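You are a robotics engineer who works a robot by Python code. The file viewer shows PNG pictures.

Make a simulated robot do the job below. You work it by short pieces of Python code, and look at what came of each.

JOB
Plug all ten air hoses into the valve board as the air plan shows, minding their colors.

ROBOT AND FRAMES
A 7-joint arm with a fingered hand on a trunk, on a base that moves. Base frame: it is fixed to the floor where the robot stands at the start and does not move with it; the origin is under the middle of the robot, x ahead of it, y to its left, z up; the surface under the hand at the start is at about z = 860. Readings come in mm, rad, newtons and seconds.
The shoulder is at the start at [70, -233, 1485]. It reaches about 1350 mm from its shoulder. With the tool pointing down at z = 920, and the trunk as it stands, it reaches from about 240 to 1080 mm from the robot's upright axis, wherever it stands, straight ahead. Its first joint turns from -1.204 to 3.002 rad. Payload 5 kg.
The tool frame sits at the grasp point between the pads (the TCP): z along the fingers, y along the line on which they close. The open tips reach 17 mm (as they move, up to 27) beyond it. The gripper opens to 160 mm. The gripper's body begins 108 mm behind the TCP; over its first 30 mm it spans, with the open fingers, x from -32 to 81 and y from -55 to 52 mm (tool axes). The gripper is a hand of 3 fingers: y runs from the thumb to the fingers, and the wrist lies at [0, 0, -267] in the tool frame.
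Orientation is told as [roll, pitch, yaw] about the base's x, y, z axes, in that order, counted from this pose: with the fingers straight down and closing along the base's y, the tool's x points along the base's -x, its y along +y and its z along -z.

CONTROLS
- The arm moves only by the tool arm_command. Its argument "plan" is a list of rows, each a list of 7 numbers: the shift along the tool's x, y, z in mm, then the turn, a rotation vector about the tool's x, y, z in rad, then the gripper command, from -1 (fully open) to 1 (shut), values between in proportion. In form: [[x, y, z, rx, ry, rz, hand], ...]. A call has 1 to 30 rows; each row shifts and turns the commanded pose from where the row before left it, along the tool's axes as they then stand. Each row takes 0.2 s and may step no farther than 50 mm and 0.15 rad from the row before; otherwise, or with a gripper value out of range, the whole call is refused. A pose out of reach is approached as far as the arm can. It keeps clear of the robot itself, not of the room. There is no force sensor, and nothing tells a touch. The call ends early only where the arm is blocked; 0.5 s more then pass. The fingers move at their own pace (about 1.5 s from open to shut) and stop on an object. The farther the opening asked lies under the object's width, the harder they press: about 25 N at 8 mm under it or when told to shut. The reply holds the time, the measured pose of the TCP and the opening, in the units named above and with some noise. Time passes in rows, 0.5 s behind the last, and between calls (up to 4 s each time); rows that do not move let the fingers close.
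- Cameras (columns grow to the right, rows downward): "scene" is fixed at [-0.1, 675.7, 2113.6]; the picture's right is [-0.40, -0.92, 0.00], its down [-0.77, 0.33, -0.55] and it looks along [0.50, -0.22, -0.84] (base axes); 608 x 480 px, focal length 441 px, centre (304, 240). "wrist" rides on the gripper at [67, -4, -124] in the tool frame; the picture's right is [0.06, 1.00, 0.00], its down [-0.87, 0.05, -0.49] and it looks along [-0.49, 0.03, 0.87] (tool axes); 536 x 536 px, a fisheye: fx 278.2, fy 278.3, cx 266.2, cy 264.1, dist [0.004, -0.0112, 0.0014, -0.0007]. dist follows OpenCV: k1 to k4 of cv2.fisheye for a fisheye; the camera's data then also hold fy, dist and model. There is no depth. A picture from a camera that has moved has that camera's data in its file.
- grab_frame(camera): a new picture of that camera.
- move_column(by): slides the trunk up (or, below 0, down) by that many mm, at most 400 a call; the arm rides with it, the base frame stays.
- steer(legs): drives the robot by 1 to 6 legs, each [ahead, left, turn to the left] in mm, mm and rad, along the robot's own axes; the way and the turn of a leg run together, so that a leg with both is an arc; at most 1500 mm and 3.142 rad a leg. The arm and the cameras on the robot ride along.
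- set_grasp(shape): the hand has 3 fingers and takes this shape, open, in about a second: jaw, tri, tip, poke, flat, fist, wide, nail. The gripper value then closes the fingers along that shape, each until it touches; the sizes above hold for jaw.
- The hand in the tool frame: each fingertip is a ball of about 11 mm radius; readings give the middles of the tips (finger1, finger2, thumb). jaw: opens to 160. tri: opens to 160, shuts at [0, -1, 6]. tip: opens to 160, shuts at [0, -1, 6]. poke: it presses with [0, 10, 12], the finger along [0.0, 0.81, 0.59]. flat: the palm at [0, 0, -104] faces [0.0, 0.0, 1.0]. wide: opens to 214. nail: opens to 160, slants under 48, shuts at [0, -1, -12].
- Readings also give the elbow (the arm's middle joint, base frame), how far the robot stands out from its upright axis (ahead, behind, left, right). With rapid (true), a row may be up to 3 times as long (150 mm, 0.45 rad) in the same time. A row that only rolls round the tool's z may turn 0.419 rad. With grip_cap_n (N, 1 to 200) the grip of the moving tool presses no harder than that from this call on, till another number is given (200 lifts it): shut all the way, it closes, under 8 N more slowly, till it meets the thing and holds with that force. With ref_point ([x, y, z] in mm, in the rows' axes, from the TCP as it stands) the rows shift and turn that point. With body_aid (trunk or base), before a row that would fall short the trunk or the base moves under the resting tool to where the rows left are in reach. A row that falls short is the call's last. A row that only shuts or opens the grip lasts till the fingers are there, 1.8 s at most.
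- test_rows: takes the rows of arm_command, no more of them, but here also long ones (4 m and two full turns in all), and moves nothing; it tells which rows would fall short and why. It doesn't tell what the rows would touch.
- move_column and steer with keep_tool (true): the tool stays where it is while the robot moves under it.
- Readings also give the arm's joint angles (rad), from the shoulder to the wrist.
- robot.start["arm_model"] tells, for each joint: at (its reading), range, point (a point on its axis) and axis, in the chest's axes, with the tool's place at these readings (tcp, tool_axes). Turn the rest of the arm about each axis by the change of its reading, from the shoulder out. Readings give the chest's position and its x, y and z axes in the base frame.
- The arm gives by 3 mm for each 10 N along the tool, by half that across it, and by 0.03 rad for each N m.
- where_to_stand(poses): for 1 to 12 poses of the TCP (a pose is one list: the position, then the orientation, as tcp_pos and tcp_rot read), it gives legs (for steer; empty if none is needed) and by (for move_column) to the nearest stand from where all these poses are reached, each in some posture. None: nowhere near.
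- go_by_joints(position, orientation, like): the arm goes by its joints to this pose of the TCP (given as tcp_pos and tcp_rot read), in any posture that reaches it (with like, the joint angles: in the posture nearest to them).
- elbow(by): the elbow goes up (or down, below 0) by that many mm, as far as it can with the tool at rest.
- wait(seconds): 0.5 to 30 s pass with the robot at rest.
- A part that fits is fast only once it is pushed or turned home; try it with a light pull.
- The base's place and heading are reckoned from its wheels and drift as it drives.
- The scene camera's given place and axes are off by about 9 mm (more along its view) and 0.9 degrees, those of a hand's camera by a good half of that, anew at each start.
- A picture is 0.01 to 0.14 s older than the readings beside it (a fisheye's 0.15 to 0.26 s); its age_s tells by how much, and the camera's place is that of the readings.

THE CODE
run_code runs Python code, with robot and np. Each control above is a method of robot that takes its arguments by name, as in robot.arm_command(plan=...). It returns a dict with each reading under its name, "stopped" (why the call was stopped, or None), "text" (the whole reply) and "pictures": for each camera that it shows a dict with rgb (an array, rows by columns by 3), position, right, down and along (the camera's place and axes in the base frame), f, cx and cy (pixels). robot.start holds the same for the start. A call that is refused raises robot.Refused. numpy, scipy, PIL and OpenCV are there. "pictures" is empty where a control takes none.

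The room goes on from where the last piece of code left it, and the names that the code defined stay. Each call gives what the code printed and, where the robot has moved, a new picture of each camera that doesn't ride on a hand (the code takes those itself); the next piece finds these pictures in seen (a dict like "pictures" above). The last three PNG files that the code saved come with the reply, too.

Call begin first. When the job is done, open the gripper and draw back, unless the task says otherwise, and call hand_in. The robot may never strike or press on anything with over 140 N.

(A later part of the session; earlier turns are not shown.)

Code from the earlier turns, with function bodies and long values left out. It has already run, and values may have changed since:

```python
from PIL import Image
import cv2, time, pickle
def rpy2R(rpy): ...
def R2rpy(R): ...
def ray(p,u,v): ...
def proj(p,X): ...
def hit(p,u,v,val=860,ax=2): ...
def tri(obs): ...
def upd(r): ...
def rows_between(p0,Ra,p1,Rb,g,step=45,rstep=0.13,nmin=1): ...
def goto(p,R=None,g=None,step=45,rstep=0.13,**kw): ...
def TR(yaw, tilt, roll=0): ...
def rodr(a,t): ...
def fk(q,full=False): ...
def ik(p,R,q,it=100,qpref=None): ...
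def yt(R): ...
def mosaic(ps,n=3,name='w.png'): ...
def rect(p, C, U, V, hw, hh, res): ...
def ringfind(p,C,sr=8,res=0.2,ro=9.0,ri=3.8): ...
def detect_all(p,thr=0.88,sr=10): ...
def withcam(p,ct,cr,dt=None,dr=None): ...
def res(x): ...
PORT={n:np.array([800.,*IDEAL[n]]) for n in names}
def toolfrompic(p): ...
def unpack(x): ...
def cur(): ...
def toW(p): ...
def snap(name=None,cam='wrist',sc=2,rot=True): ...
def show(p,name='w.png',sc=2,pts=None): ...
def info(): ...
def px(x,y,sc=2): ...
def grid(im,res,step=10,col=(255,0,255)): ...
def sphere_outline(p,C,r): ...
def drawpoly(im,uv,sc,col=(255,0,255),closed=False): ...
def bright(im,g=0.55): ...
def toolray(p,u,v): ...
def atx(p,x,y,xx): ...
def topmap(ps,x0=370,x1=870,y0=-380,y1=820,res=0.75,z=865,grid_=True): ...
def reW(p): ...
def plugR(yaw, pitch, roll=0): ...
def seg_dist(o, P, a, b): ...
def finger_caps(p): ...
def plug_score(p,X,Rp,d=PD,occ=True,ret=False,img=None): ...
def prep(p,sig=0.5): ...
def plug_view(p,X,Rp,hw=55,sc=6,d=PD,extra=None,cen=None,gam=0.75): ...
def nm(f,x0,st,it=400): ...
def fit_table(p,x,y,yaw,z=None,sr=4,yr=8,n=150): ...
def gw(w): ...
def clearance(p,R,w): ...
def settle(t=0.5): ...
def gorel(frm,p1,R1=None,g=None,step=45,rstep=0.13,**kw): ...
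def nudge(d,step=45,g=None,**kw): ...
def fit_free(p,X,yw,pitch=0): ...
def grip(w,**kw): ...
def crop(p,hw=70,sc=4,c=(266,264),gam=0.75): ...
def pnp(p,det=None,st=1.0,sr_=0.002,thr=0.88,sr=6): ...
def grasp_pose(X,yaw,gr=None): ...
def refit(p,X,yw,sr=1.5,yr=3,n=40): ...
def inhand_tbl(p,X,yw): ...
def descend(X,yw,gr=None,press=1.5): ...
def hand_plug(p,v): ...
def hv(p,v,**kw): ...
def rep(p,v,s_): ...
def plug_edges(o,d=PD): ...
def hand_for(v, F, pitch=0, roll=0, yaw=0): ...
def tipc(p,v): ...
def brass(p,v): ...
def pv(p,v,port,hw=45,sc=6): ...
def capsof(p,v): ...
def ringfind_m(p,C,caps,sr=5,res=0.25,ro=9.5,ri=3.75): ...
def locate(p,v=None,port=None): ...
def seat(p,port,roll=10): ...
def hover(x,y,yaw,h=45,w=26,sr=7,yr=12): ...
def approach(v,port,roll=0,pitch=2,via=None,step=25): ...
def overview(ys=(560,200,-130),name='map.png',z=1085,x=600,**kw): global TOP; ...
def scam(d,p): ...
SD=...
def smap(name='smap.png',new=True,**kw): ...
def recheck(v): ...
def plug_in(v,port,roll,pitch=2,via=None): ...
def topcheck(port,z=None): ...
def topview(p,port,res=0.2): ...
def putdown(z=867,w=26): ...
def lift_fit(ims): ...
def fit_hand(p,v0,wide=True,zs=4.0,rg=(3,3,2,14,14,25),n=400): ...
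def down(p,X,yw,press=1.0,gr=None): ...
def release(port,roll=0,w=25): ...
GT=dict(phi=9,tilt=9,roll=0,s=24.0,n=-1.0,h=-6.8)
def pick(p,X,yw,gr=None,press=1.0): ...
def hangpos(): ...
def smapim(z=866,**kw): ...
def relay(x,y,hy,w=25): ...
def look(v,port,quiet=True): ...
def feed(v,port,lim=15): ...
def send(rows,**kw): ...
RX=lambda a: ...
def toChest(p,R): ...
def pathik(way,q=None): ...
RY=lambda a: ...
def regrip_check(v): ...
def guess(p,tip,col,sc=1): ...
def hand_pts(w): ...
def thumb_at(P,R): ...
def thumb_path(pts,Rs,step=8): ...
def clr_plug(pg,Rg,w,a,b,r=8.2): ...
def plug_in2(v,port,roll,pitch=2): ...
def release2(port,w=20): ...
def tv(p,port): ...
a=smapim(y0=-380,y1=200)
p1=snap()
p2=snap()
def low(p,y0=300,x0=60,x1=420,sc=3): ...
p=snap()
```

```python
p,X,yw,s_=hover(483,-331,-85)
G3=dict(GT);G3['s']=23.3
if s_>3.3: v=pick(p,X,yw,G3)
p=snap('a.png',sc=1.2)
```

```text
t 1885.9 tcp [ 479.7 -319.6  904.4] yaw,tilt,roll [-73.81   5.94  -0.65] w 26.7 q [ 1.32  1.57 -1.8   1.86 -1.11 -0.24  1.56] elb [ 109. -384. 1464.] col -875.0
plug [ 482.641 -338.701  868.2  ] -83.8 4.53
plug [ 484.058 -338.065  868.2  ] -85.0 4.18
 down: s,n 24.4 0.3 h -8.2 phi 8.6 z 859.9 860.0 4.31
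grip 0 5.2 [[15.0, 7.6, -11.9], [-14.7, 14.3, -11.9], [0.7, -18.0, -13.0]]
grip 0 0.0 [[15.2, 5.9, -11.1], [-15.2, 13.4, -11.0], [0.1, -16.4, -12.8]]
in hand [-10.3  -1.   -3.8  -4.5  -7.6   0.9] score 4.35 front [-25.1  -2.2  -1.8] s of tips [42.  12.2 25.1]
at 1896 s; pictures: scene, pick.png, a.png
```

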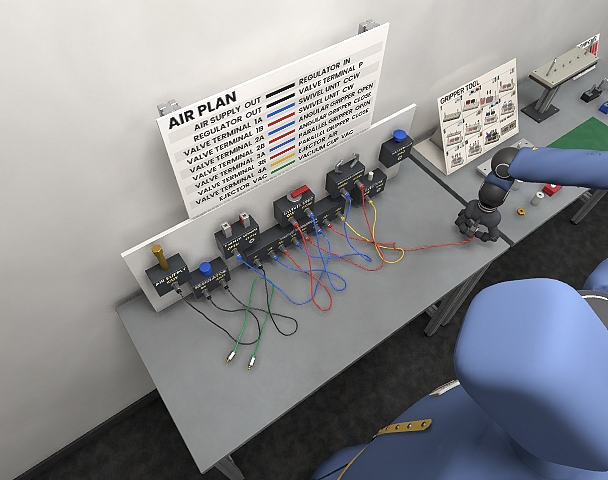

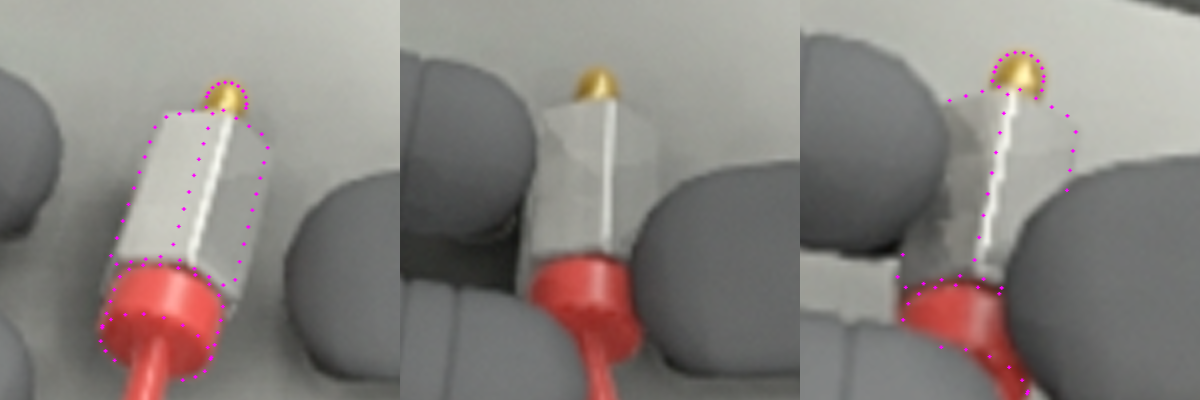

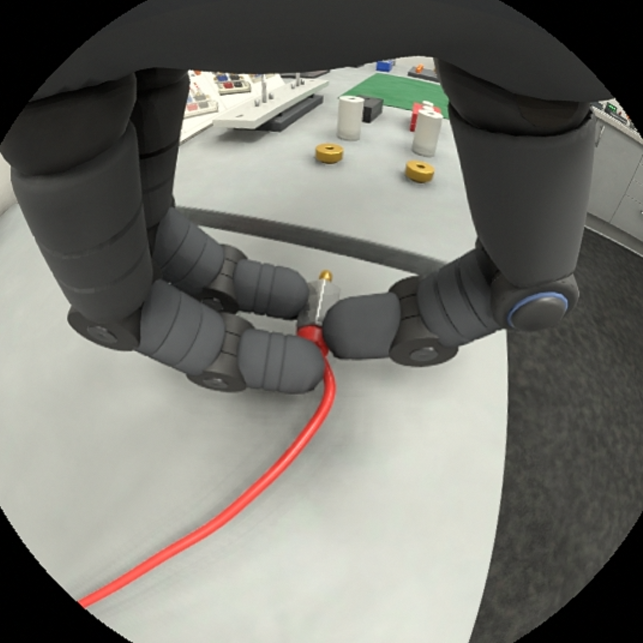

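```python
ims=[]
for q in ([460,-330,900],[445,-335,905],[438,-343,905]):
    goto(q,TR(-90,8),step=5,rstep=0.1);settle(1);v=recheck(v);t,R=cur()
    X,Rp=hand_plug(dict(tcp=(t,R)),v);print('dist',np.linalg.norm(X-31*Rp[:,0]-[769,80,920]).round())
    ims.append(smapim(y0=-380,y1=200))
Image.fromarray(np.hstack(ims)).save('b.png')
```

```text
in hand [-11.5  -1.6  -3.8  -3.4  -2.4   3.5] score 4.38 front [-26.5  -2.5  -3.2] s of tips [42.2 12.5 26.2]
dist 511.0
in hand [-11.4  -1.6  -3.8  -3.2  -2.8   3. ] score 4.41 front [-26.4  -2.4  -3.1] s of tips [42.1 12.4 26.2]
dist 524.0
in hand [-11.5  -1.6  -3.8  -3.1  -2.9   2.9] score 4.56 front [-26.4  -2.4  -3. ] s of tips [42.1 12.5 26.3]
dist 532.0
at 1903 s; pictures: scene, b.png
```

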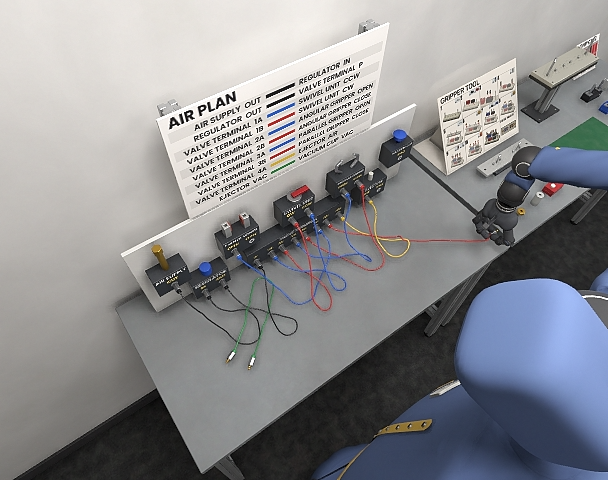

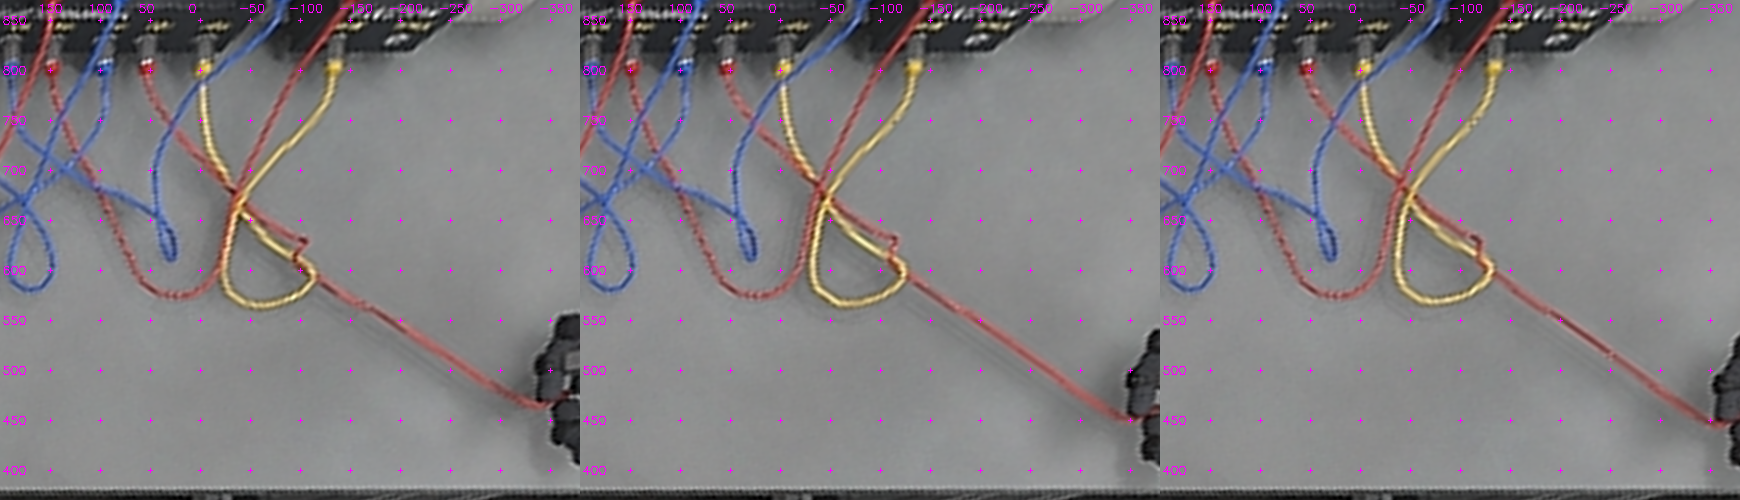

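```python
ims=[];v0=v.copy()
for k in range(3):
    nudge([-3.7,-4.7,0],step=3);settle(1);v=recheck(v);t,R=cur()
    X,Rp=hand_plug(dict(tcp=(t,R)),v);print('dist',np.linalg.norm(X-31*Rp[:,0]-[769,80,920]).round(1),t.round(1))
    q=scam(SD,robot.grab_frame(camera='scene')['pictures']['scene']);ims.append(topmap([q],z=866,res=0.5,x0=500,x1=760,y0=-240,y1=40))
    if abs(v[0]-v0[0])>1.0 or abs(v[3]-v0[3])>2.5: print('grip moves');break
Image.fromarray(np.hstack(ims)).save('b.png')
```

```text
in hand [-11.5  -1.6  -3.7  -3.   -2.9   2.9] score 4.35 front [-26.4  -2.4  -3. ] s of tips [42.1 12.5 26.3]
dist 537.7 [ 435.5 -346.   906.5]
in hand [-11.5  -1.7  -3.7  -2.9  -2.9   2.2] score 4.54 front [-26.4  -2.4  -2.9] s of tips [42.1 12.4 26.3]
dist 544.2 [ 431.7 -351.3  905.4]
in hand [-11.5  -1.7  -3.6  -2.9  -2.7   2. ] score 4.39 front [-26.5  -2.4  -2.9] s of tips [42.1 12.4 26.3]
dist 550.8 [ 427.3 -356.2  904.2]
at 1909 s; pictures: scene, b.png
```

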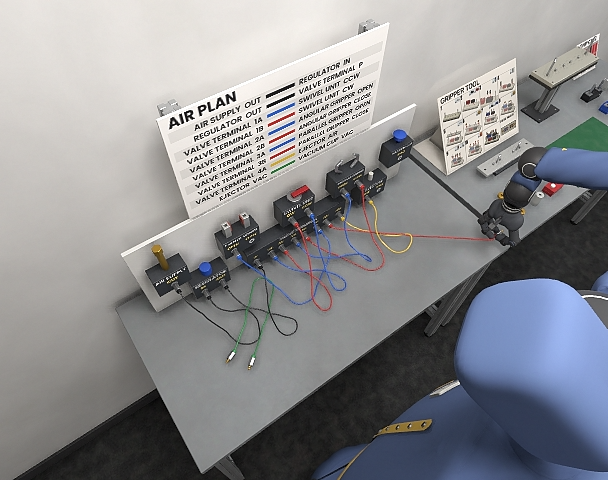

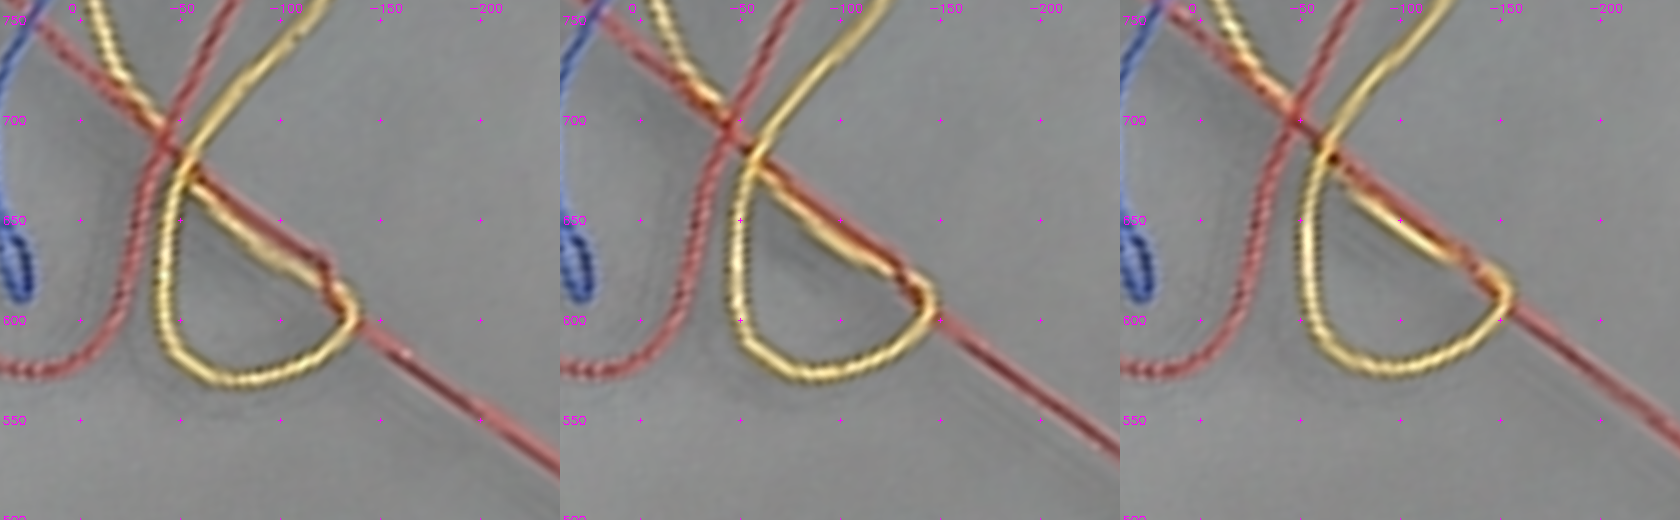

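```python
goto([425,-290,893],TR(-88,7),step=10)
goto([375,-120,893],TR(-88,7),step=15)
goto([350,60,893],TR(-70,7),step=15);settle();a=smapim(y0=-200,y1=560)
goto([365,250,895],TR(-20,7),step=15,rstep=0.1)
goto([410,400,900],TR(40,7),step=12,rstep=0.1);settle();info();v=recheck(v)
b=smapim(y0=-200,y1=560)
Image.fromarray(np.hstack([a,b])).save('b.png');p=snap('a.png',sc=1.6)
```

```text
t 1925.2 tcp [407.6 400.3 899. ] yaw,tilt,roll [40.18  6.77 -0.45] w 0.1 q [ 1.45  0.3  -2.08  2.34 -1.22 -0.58  1.29] elb [ 609.   51. 1394.] col -867.0
in hand [-11.5  -1.5  -3.4  -3.   -1.4   1.7] score 3.86 front [-26.5  -2.3  -3. ] s of tips [42.  12.2 26.1]
at 1925 s; pictures: scene, b.png, a.png
```

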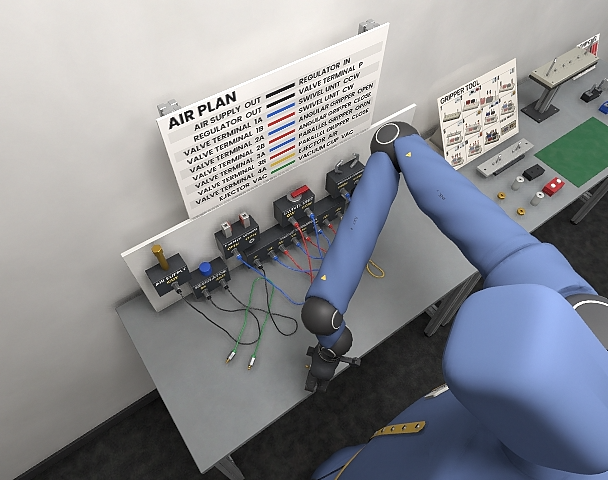

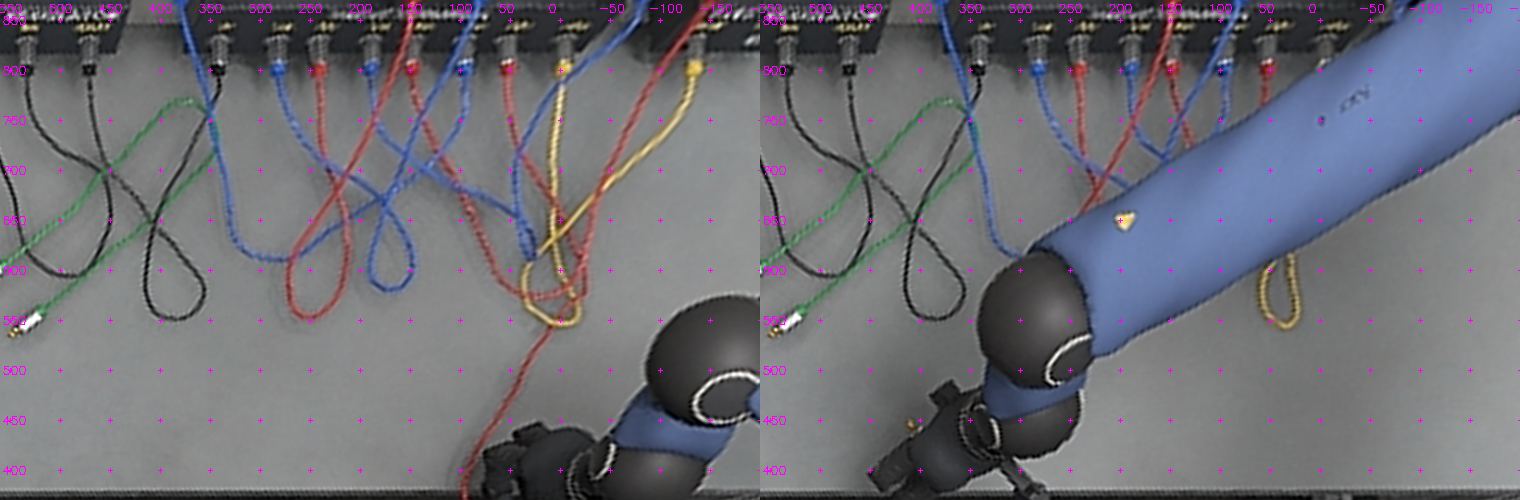

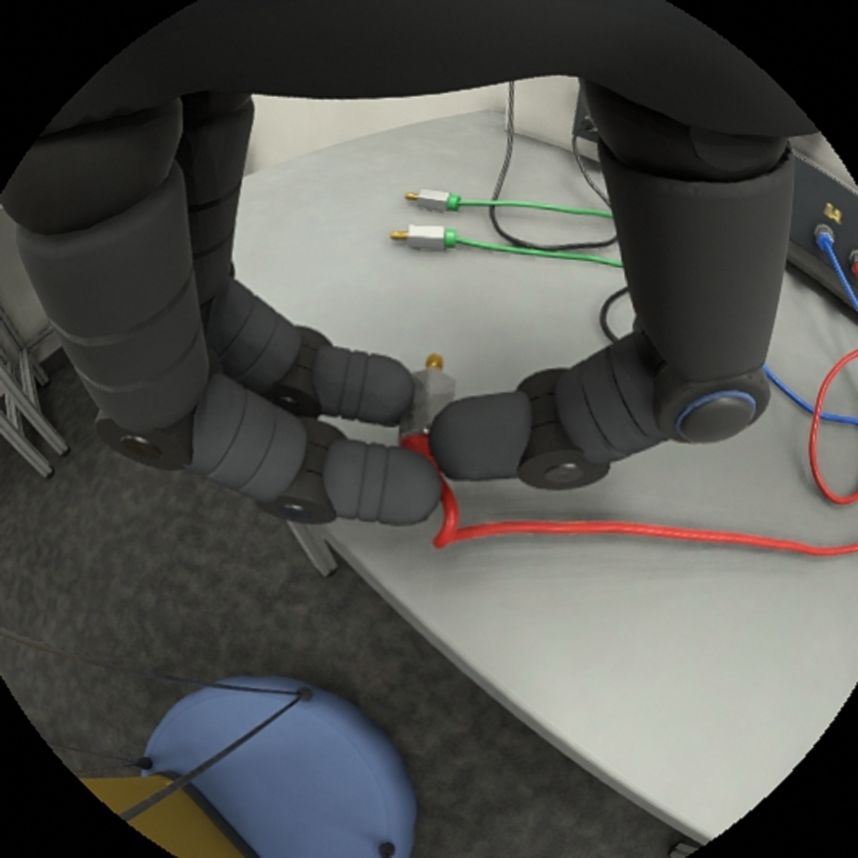

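```python
goto([470,395,895],TR(75,5),step=10,rstep=0.1)
p,X,yw,s_=relay(472,395,95)
show(p,'a.png',1.4);Image.fromarray(plug_view(p,X,plugR(yw,0),hw=50,sc=5)).save('b.png')
```

```text
grip 25 25.3 [[14.6, 24.0, -11.1], [-14.4, 23.3, -10.8], [0.2, -24.3, -13.2]]
[494.806 415.14  868.2  ] 60.797925645956084 4.023885520857123
at 1933 s; pictures: scene, a.png, b.png
```

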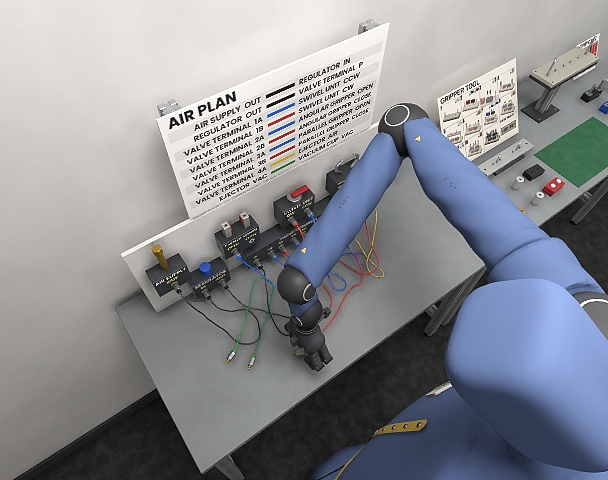

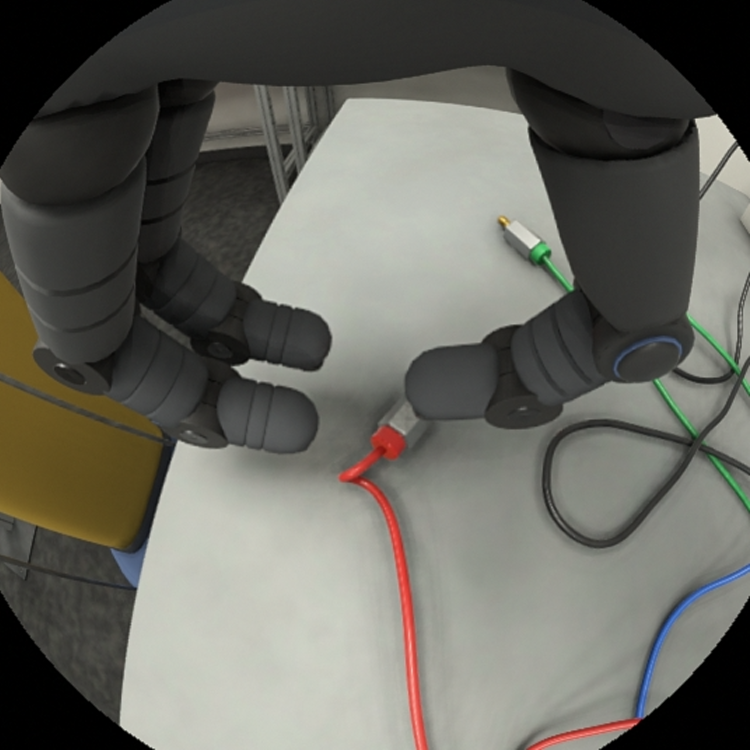

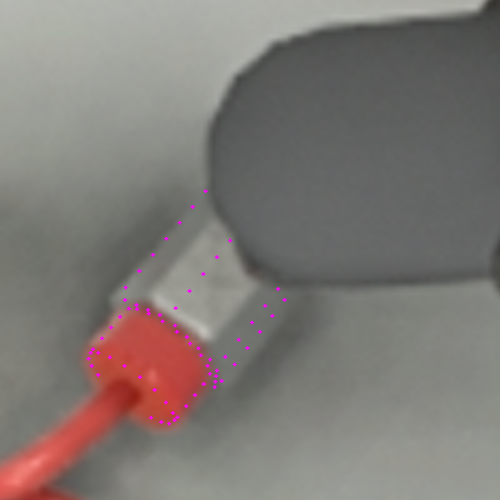

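```python
p,X,yw,s_=hover(490,406,61)
if s_>3.3: v=pick(p,X,yw,GT)
p=snap('a.png',sc=1.2)
```

```text
t 1935.1 tcp [483.3 394.3 905. ] yaw,tilt,roll [71.73  5.83 -1.19] w 25.9 q [ 1.5   0.4  -2.06  2.22 -1.1  -0.42  0.49] elb [ 598.   -5. 1424.] col -867.0
plug [495.792 415.354 868.2  ] 60.4 3.8
plug [493.404 417.51  868.2  ] 67.8 3.4
 down: s,n 24.7 -1.1 h -6.5 phi 9.8 z 860.9 860.3 3.13
grip 0 6.9 [[14.0, 12.0, -12.6], [-15.1, 13.1, -11.4], [-0.1, -16.7, -12.5]]
grip 0 4.0 [[14.5, 7.9, -13.2], [-14.5, 12.5, -12.5], [0.2, -15.9, -13.2]]
in hand [-11.   -1.9  -4.8 -14.  -15.   21.9] score 4.05 front [-25.   -5.4  -0.9] s of tips [43.3 17.  24.3]
at 1946 s; pictures: scene, pick.png, a.png
```

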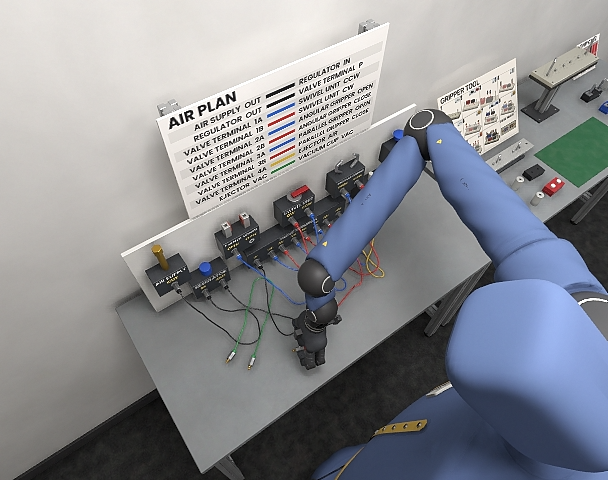

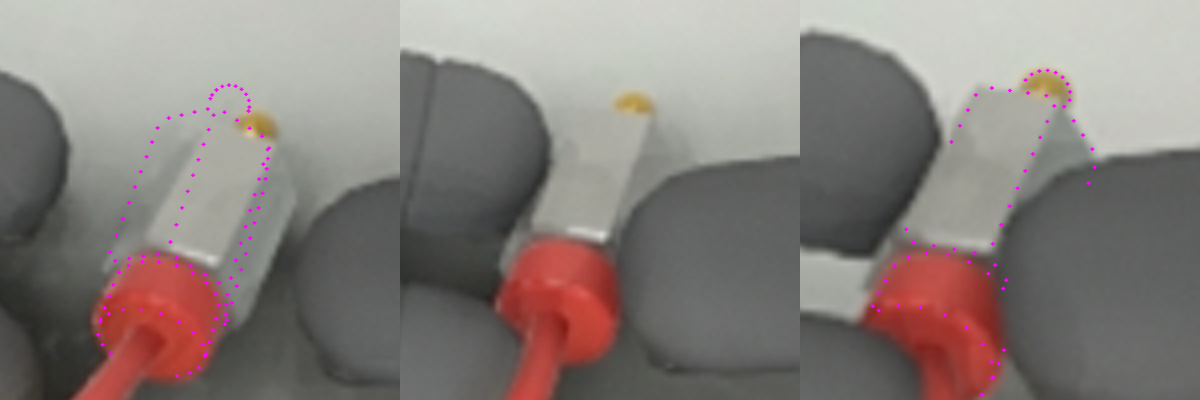

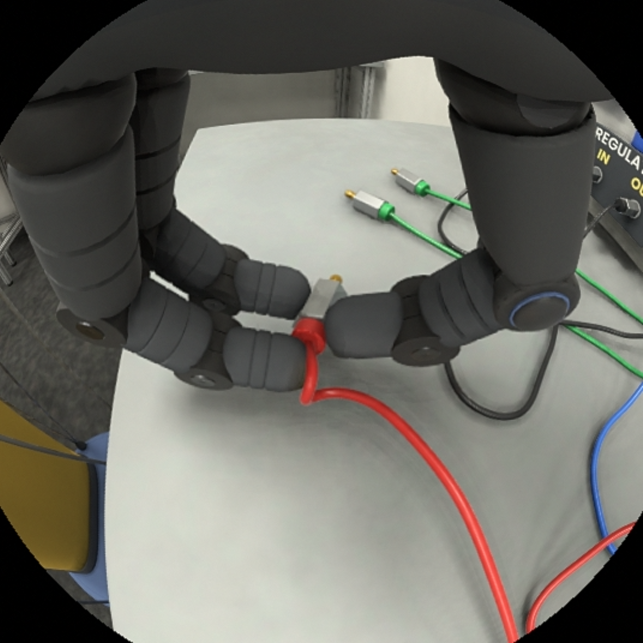

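```python
goto([470,430,900],TR(115,10),step=8,rstep=0.1)
ims=[]
for q in ([462,462,900],[452,478,900],[446,487,900]):
    goto(q,TR(138,12),step=5,rstep=0.1);settle(1);v=recheck(v);t,R=cur()
    X,Rp=hand_plug(dict(tcp=(t,R)),v);print('dist',np.linalg.norm(X-31*Rp[:,0]-[769,80,920]).round())
    ims.append(np.rot90(snap()['rgb'],2))
Image.fromarray(np.hstack(ims)).save('b.png')
```

```text
in hand [-10.9  -1.9  -5.1 -13.6 -15.1  21.7] score 4.23 front [-25.   -5.3  -1.2] s of tips [43.2 16.8 24.4]
dist 484.0
in hand [-10.7  -1.9  -5.5 -13.6 -15.2  21.8] score 4.22 front [-24.7  -5.3  -1.6] s of tips [42.8 16.5 24. ]
dist 503.0
in hand [-10.7  -1.7  -5.8 -13.3 -14.5  23.9] score 4.48 front [-24.8  -5.   -2. ] s of tips [42.7 16.3 24. ]
dist 513.0
at 1955 s; pictures: scene, b.png
```

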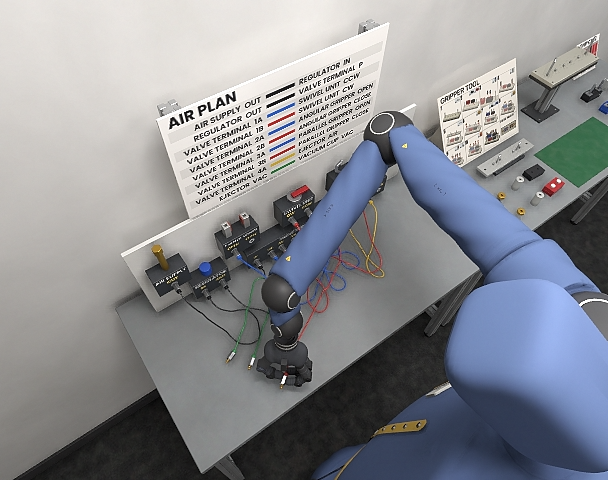

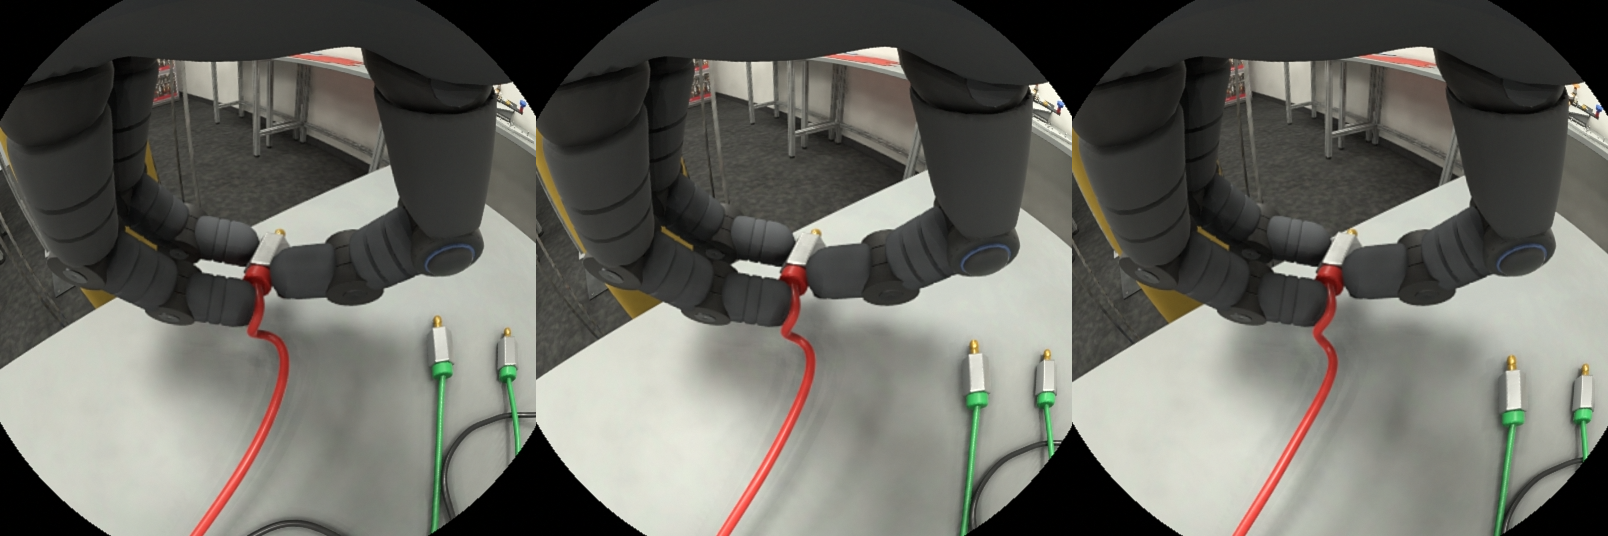

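```python
ims=[]
for q in ([448,499,888],[446,508,888],[444,516,888]):
    goto(q,TR(140,10),step=4,rstep=0.1);settle(0.5);v=recheck(v);t,R=cur()
    X,Rp=hand_plug(dict(tcp=(t,R)),v);print('dist',np.linalg.norm(X-31*Rp[:,0]-[769,80,920]).round())
    ims.append(np.rot90(snap()['rgb'],2))
Image.fromarray(np.hstack(ims)).save('b.png')
```

```text
in hand [-10.2  -1.7  -6.1 -14.1 -15.7  22.3] score 4.24 front [-24.2  -5.3  -2. ] s of tips [42.2 16.1 23.3]
dist 522.0
in hand [-10.   -1.8  -6.4 -14.1 -15.9  22.4] score 4.3 front [-24.   -5.3  -2.3] s of tips [42.  15.8 23. ]
dist 528.0
in hand [ -9.8  -1.3  -6.6 -14.5 -16.1  22.9] score 4.31 front [-23.8  -4.9  -2.4] s of tips [41.7 14.8 22.6]
dist 537.0
at 1960 s; pictures: scene, b.png
```

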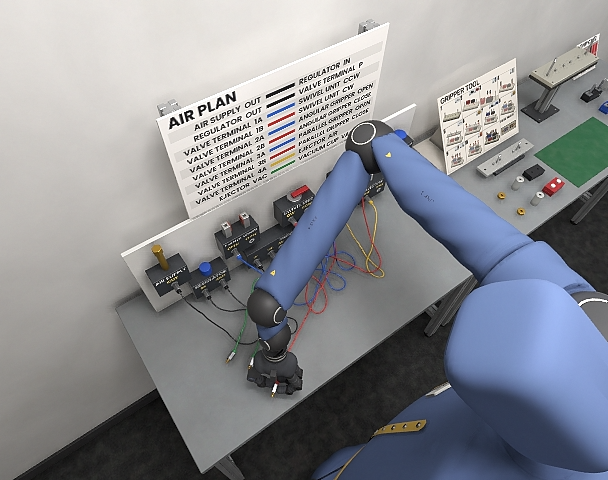

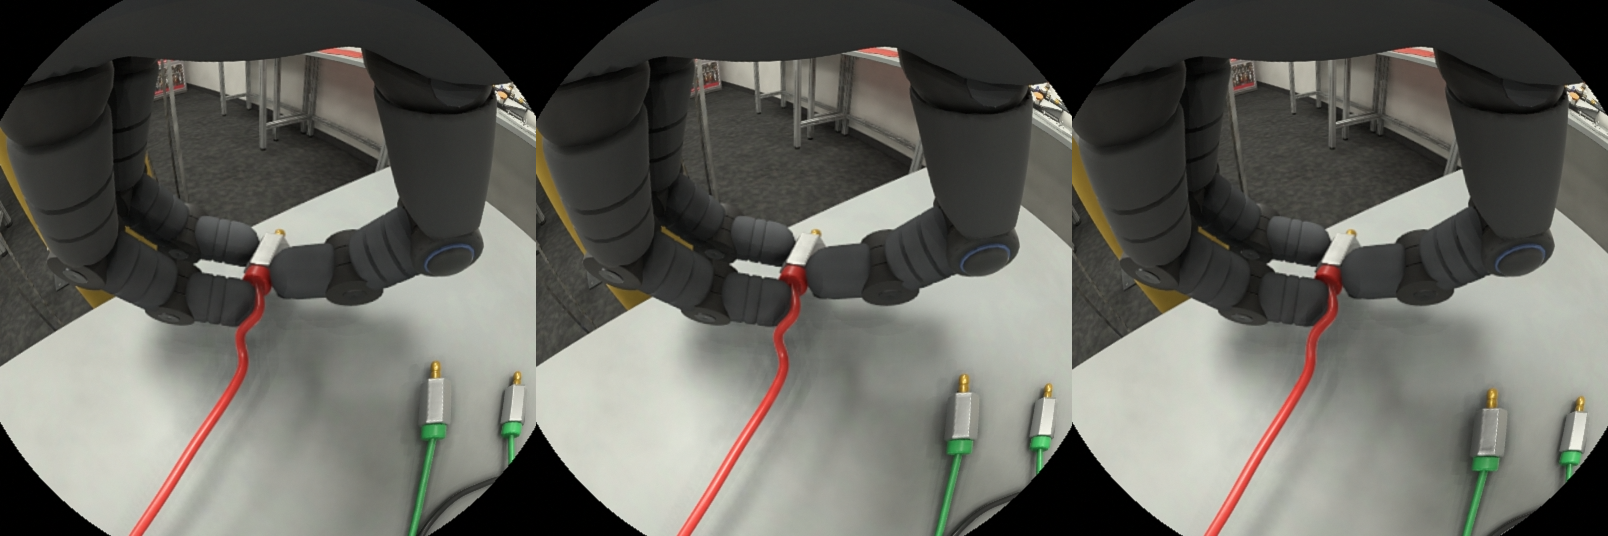

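```python
goto([465,445,885],TR(125,12),step=8,rstep=0.1)
putdown(z=866,w=26);settle(1)
t,R=cur();Xg,Rp=hand_plug(dict(tcp=(t,R)),v);c=Xg-10*Rp[:,0]
p=snap();X,yw,s_=fit_table(p,c[0],c[1],np.degrees(np.arctan2(Rp[1,0],Rp[0,0])),sr=10,yr=25,n=800);print(X,yw,s_)
show(p,'a.png',1.4);Image.fromarray(plug_view(p,X,plugR(yw,0),hw=50,sc=5)).save('b.png')
```

```text
grip 26 26.0 [[14.7, 23.3, -11.6], [-14.8, 24.1, -11.6], [-0.6, -25.3, -12.7]]
[449.577 462.75  868.2  ] 103.36350299280355 4.344588953824313
at 1968 s; pictures: scene, a.png, b.png
```

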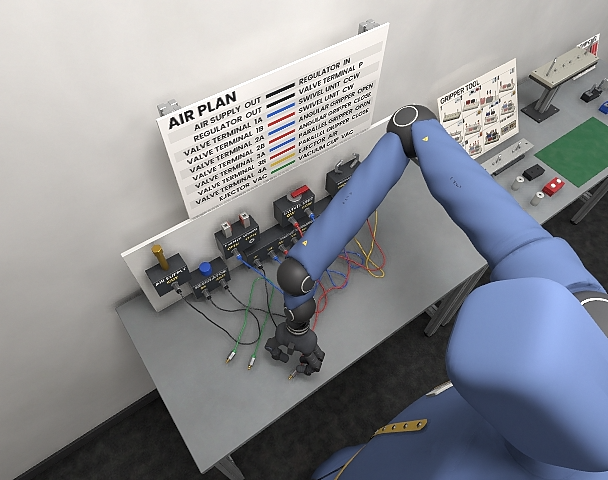

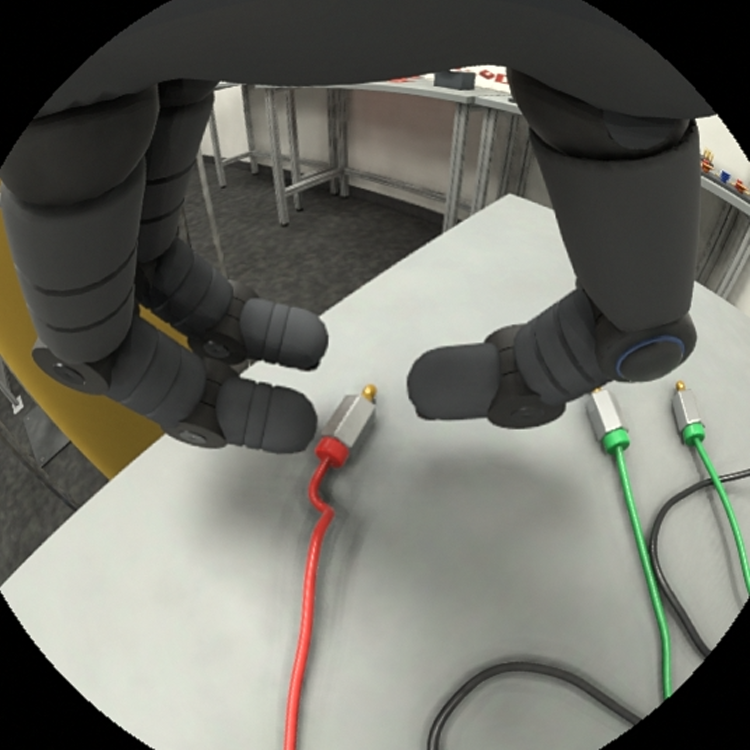

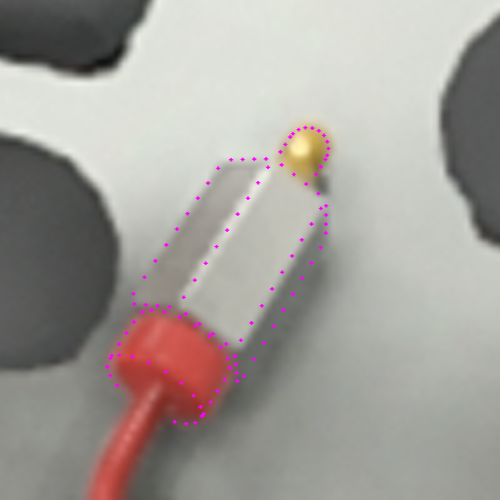

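```python
c=X-10*plugR(yw,0)[:,0]
p,X,yw,s_=hover(c[0],c[1],yw)
if s_>3.3: v=pick(p,X,yw,GT)
p=snap('a.png',sc=1.0)
```

```text
t 1969.4 tcp [455.5 439.8 904.9] yaw,tilt,roll [114.12   6.2   -1.22] w 26.0 q [ 1.49  0.31 -2.07  2.18 -1.05 -0.36 -0.21] elb [ 612.   42. 1427.] col -882.0
plug [449.349 460.514 868.2  ] 104.6 4.32
plug [448.287 461.702 868.2  ] 103.6 4.05
 down: s,n 25.5 -0.5 h -7.1 phi 7.8 z 861.6 861.8 4.13
 down: s,n 24.4 -1.0 h -7.0 phi 9.1 z 862.3 861.0 4.04
grip 0 3.8 [[15.2, 6.8, -12.4], [-14.9, 12.6, -12.0], [-0.3, -17.1, -12.5]]
grip 0 0.0 [[15.8, 5.0, -12.3], [-15.2, 13.8, -10.9], [-0.1, -15.5, -12.7]]
in hand [-10.4  -0.4  -4.3  -4.1  -5.3   0.5] score 3.89 front [-25.3  -1.4  -3. ] s of tips [42.1 11.8 24.9]
at 1982 s; pictures: scene, pick.png, a.png
```

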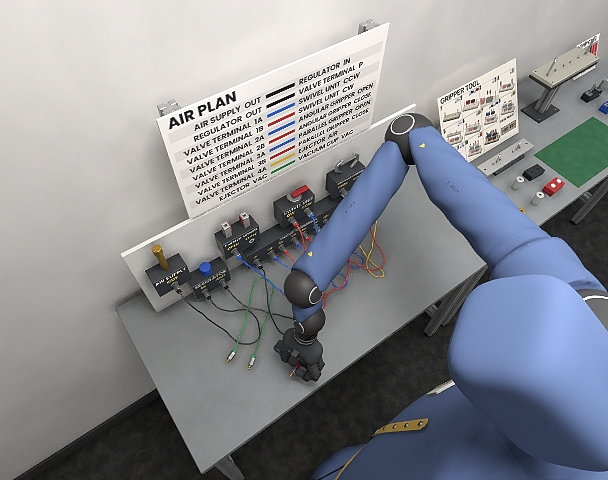

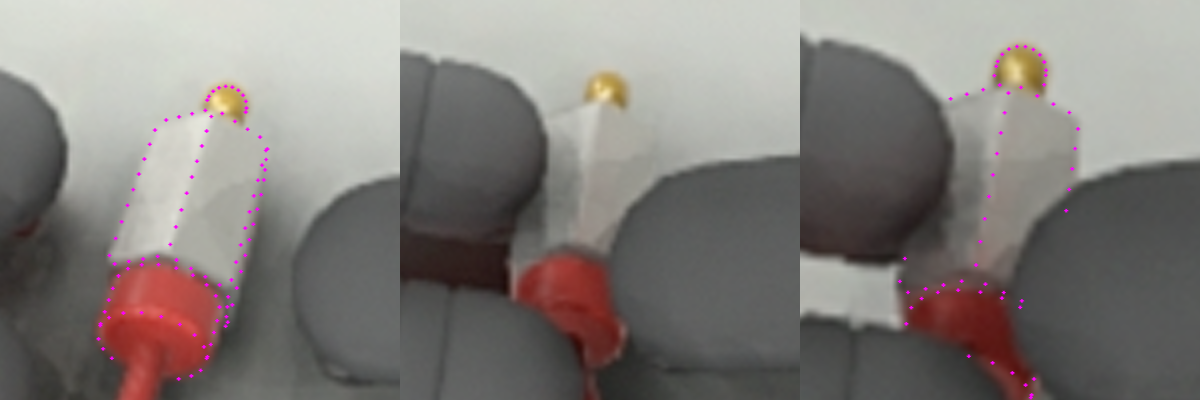

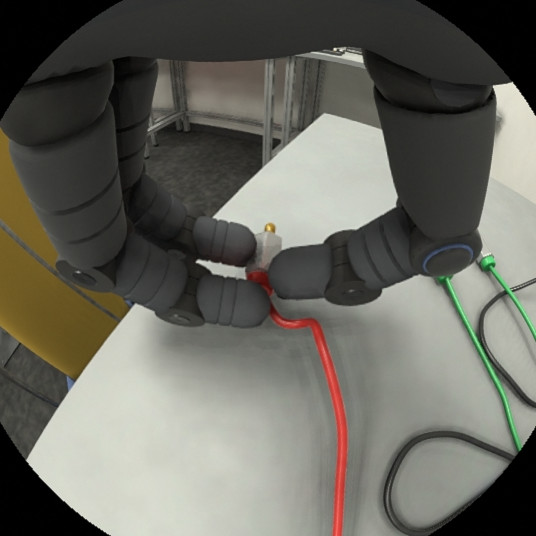

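```python
goto([500,400,980],TR(90,8),step=15,rstep=0.1)
goto([570,365,1070],TR(40,8),step=15,rstep=0.1)
pt,Rt=hand_for(v,PORT['PGclose']+[-80,0,12],2,5);print(pt)
goto(pt,Rt,step=15,rstep=0.1);settle(1);info()
v=regrip_check(v)
c=clearance(*hand_for(v,PORT['PGclose'],2,5),8);print(c)
if c[0]>0:
    ok=plug_in(v,'PGclose',5,2);print(ok)
```

```text
[ 695.244  360.07  1045.839]
t 1989.9 tcp [ 696.4  359.9 1046.2] yaw,tilt,roll [4.58 7.51 4.68] w 0.0 q [ 1.64  0.53 -1.85  1.98 -1.22 -0.16  1.36] elb [ 575.  -67. 1513.] col -880.0
in hand [-10.7  -0.3  -4.4  -4.8  -3.8  -1.7] score 3.88 front [-25.7  -1.5  -3.4] s of tips [41.7 12.2 24.9]
(1.8, array([-15.,  15., -12.]))
clearance at home (1.8, array([-15.,  15., -12.]))
t 1991.5 tcp [ 737.6  358.  1034.5] yaw,tilt,roll [4.36 6.59 4.47] w 0.0 q [ 1.64  0.51 -1.86  1.86 -1.2  -0.11  1.27] elb [ 578.  -57. 1510.] col -874.0
brass offset [-0.5  1.6]
(-9.3 -0.4 -0.3) (-2.3 0.7 0.3) (-2.4 0.7 0.4) (-2.5 -1.2 0.5) | (1.8 -0.6 -0.7) (2.6 -0.7 -0.8) (5.6 -0.6 -1.2) (6.9 -0.6 -0.7) (7.1 -0.9 -0.5) (10.5 -0.5 -0.6) (11.8 -0.8 0.2) (11.9 -0.7 0.0) pull (12.2 -0.4 -0.3) cmd 16.0 ok True
grip 25 26.0 [[14.8, 22.6, -12.5], [-14.9, 22.4, -12.1], [-0.1, -25.2, -12.7]]
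True
at 2011 s; pictures: scene, w2.png, feed.png, rel.png
```

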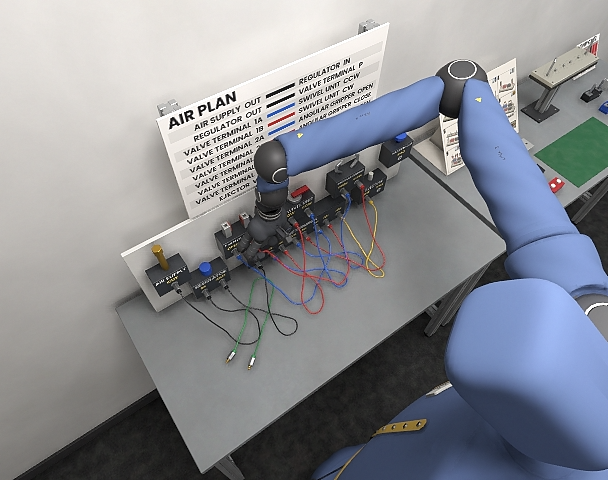

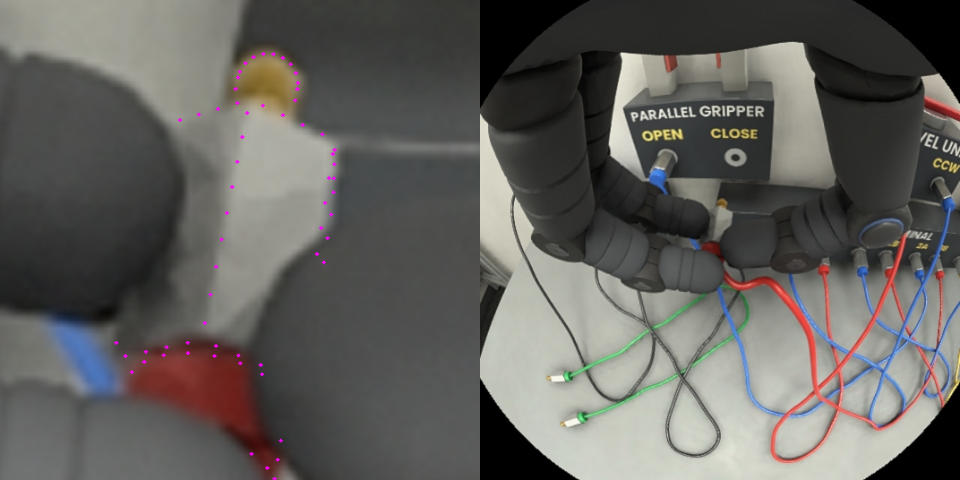

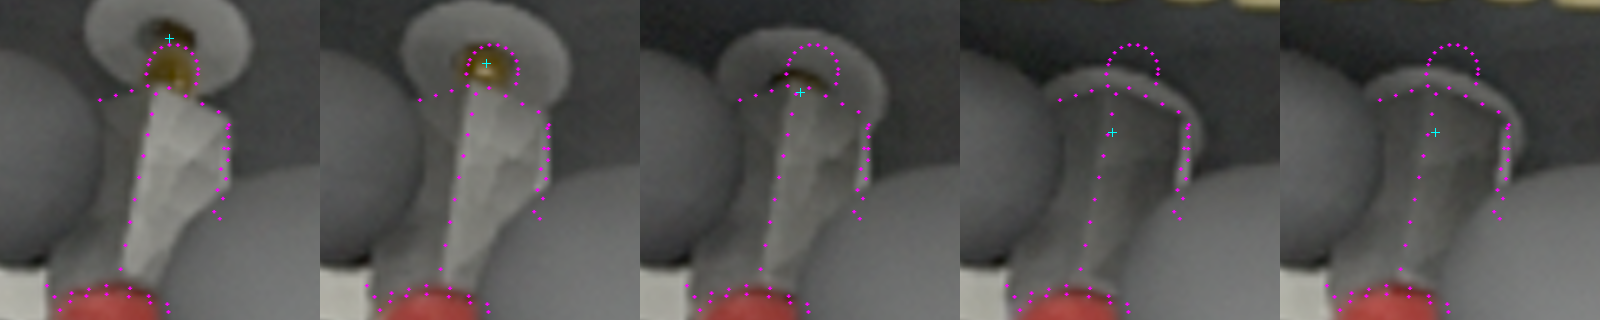

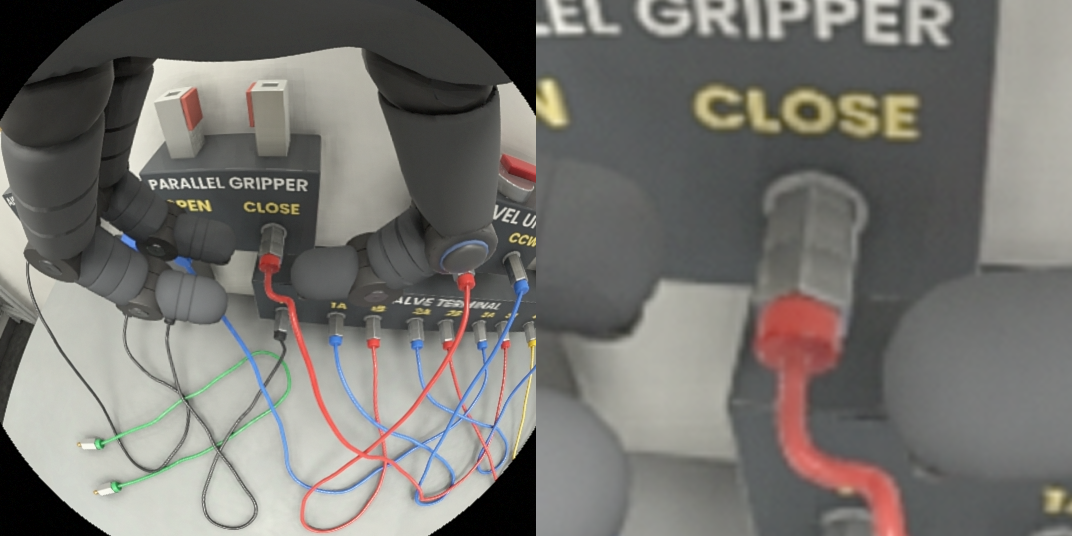

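```python
goto([630,370,1120],TR(10,0),step=30)
goto([560,500,1050],TR(100,-5),step=30)
goto([575,530,985],TR(140,-12),step=25);settle();info()
p=snap('a.png',sc=1.8)
Image.fromarray(topmap([p],x0=500,x1=800,y0=300,y1=620,res=0.33,z=868)).save('b.png')
```

```text
t 2017.4 tcp [574.7 528.7 985.2] yaw,tilt,roll [139.95 -12.37   0.11] w 26.0 q [ 1.86 -0.11 -2.2   1.96 -1.06 -0.07 -0.44] elb [ 607.  273. 1620.] col -874.0
at 2017 s; pictures: scene, a.png, b.png
```

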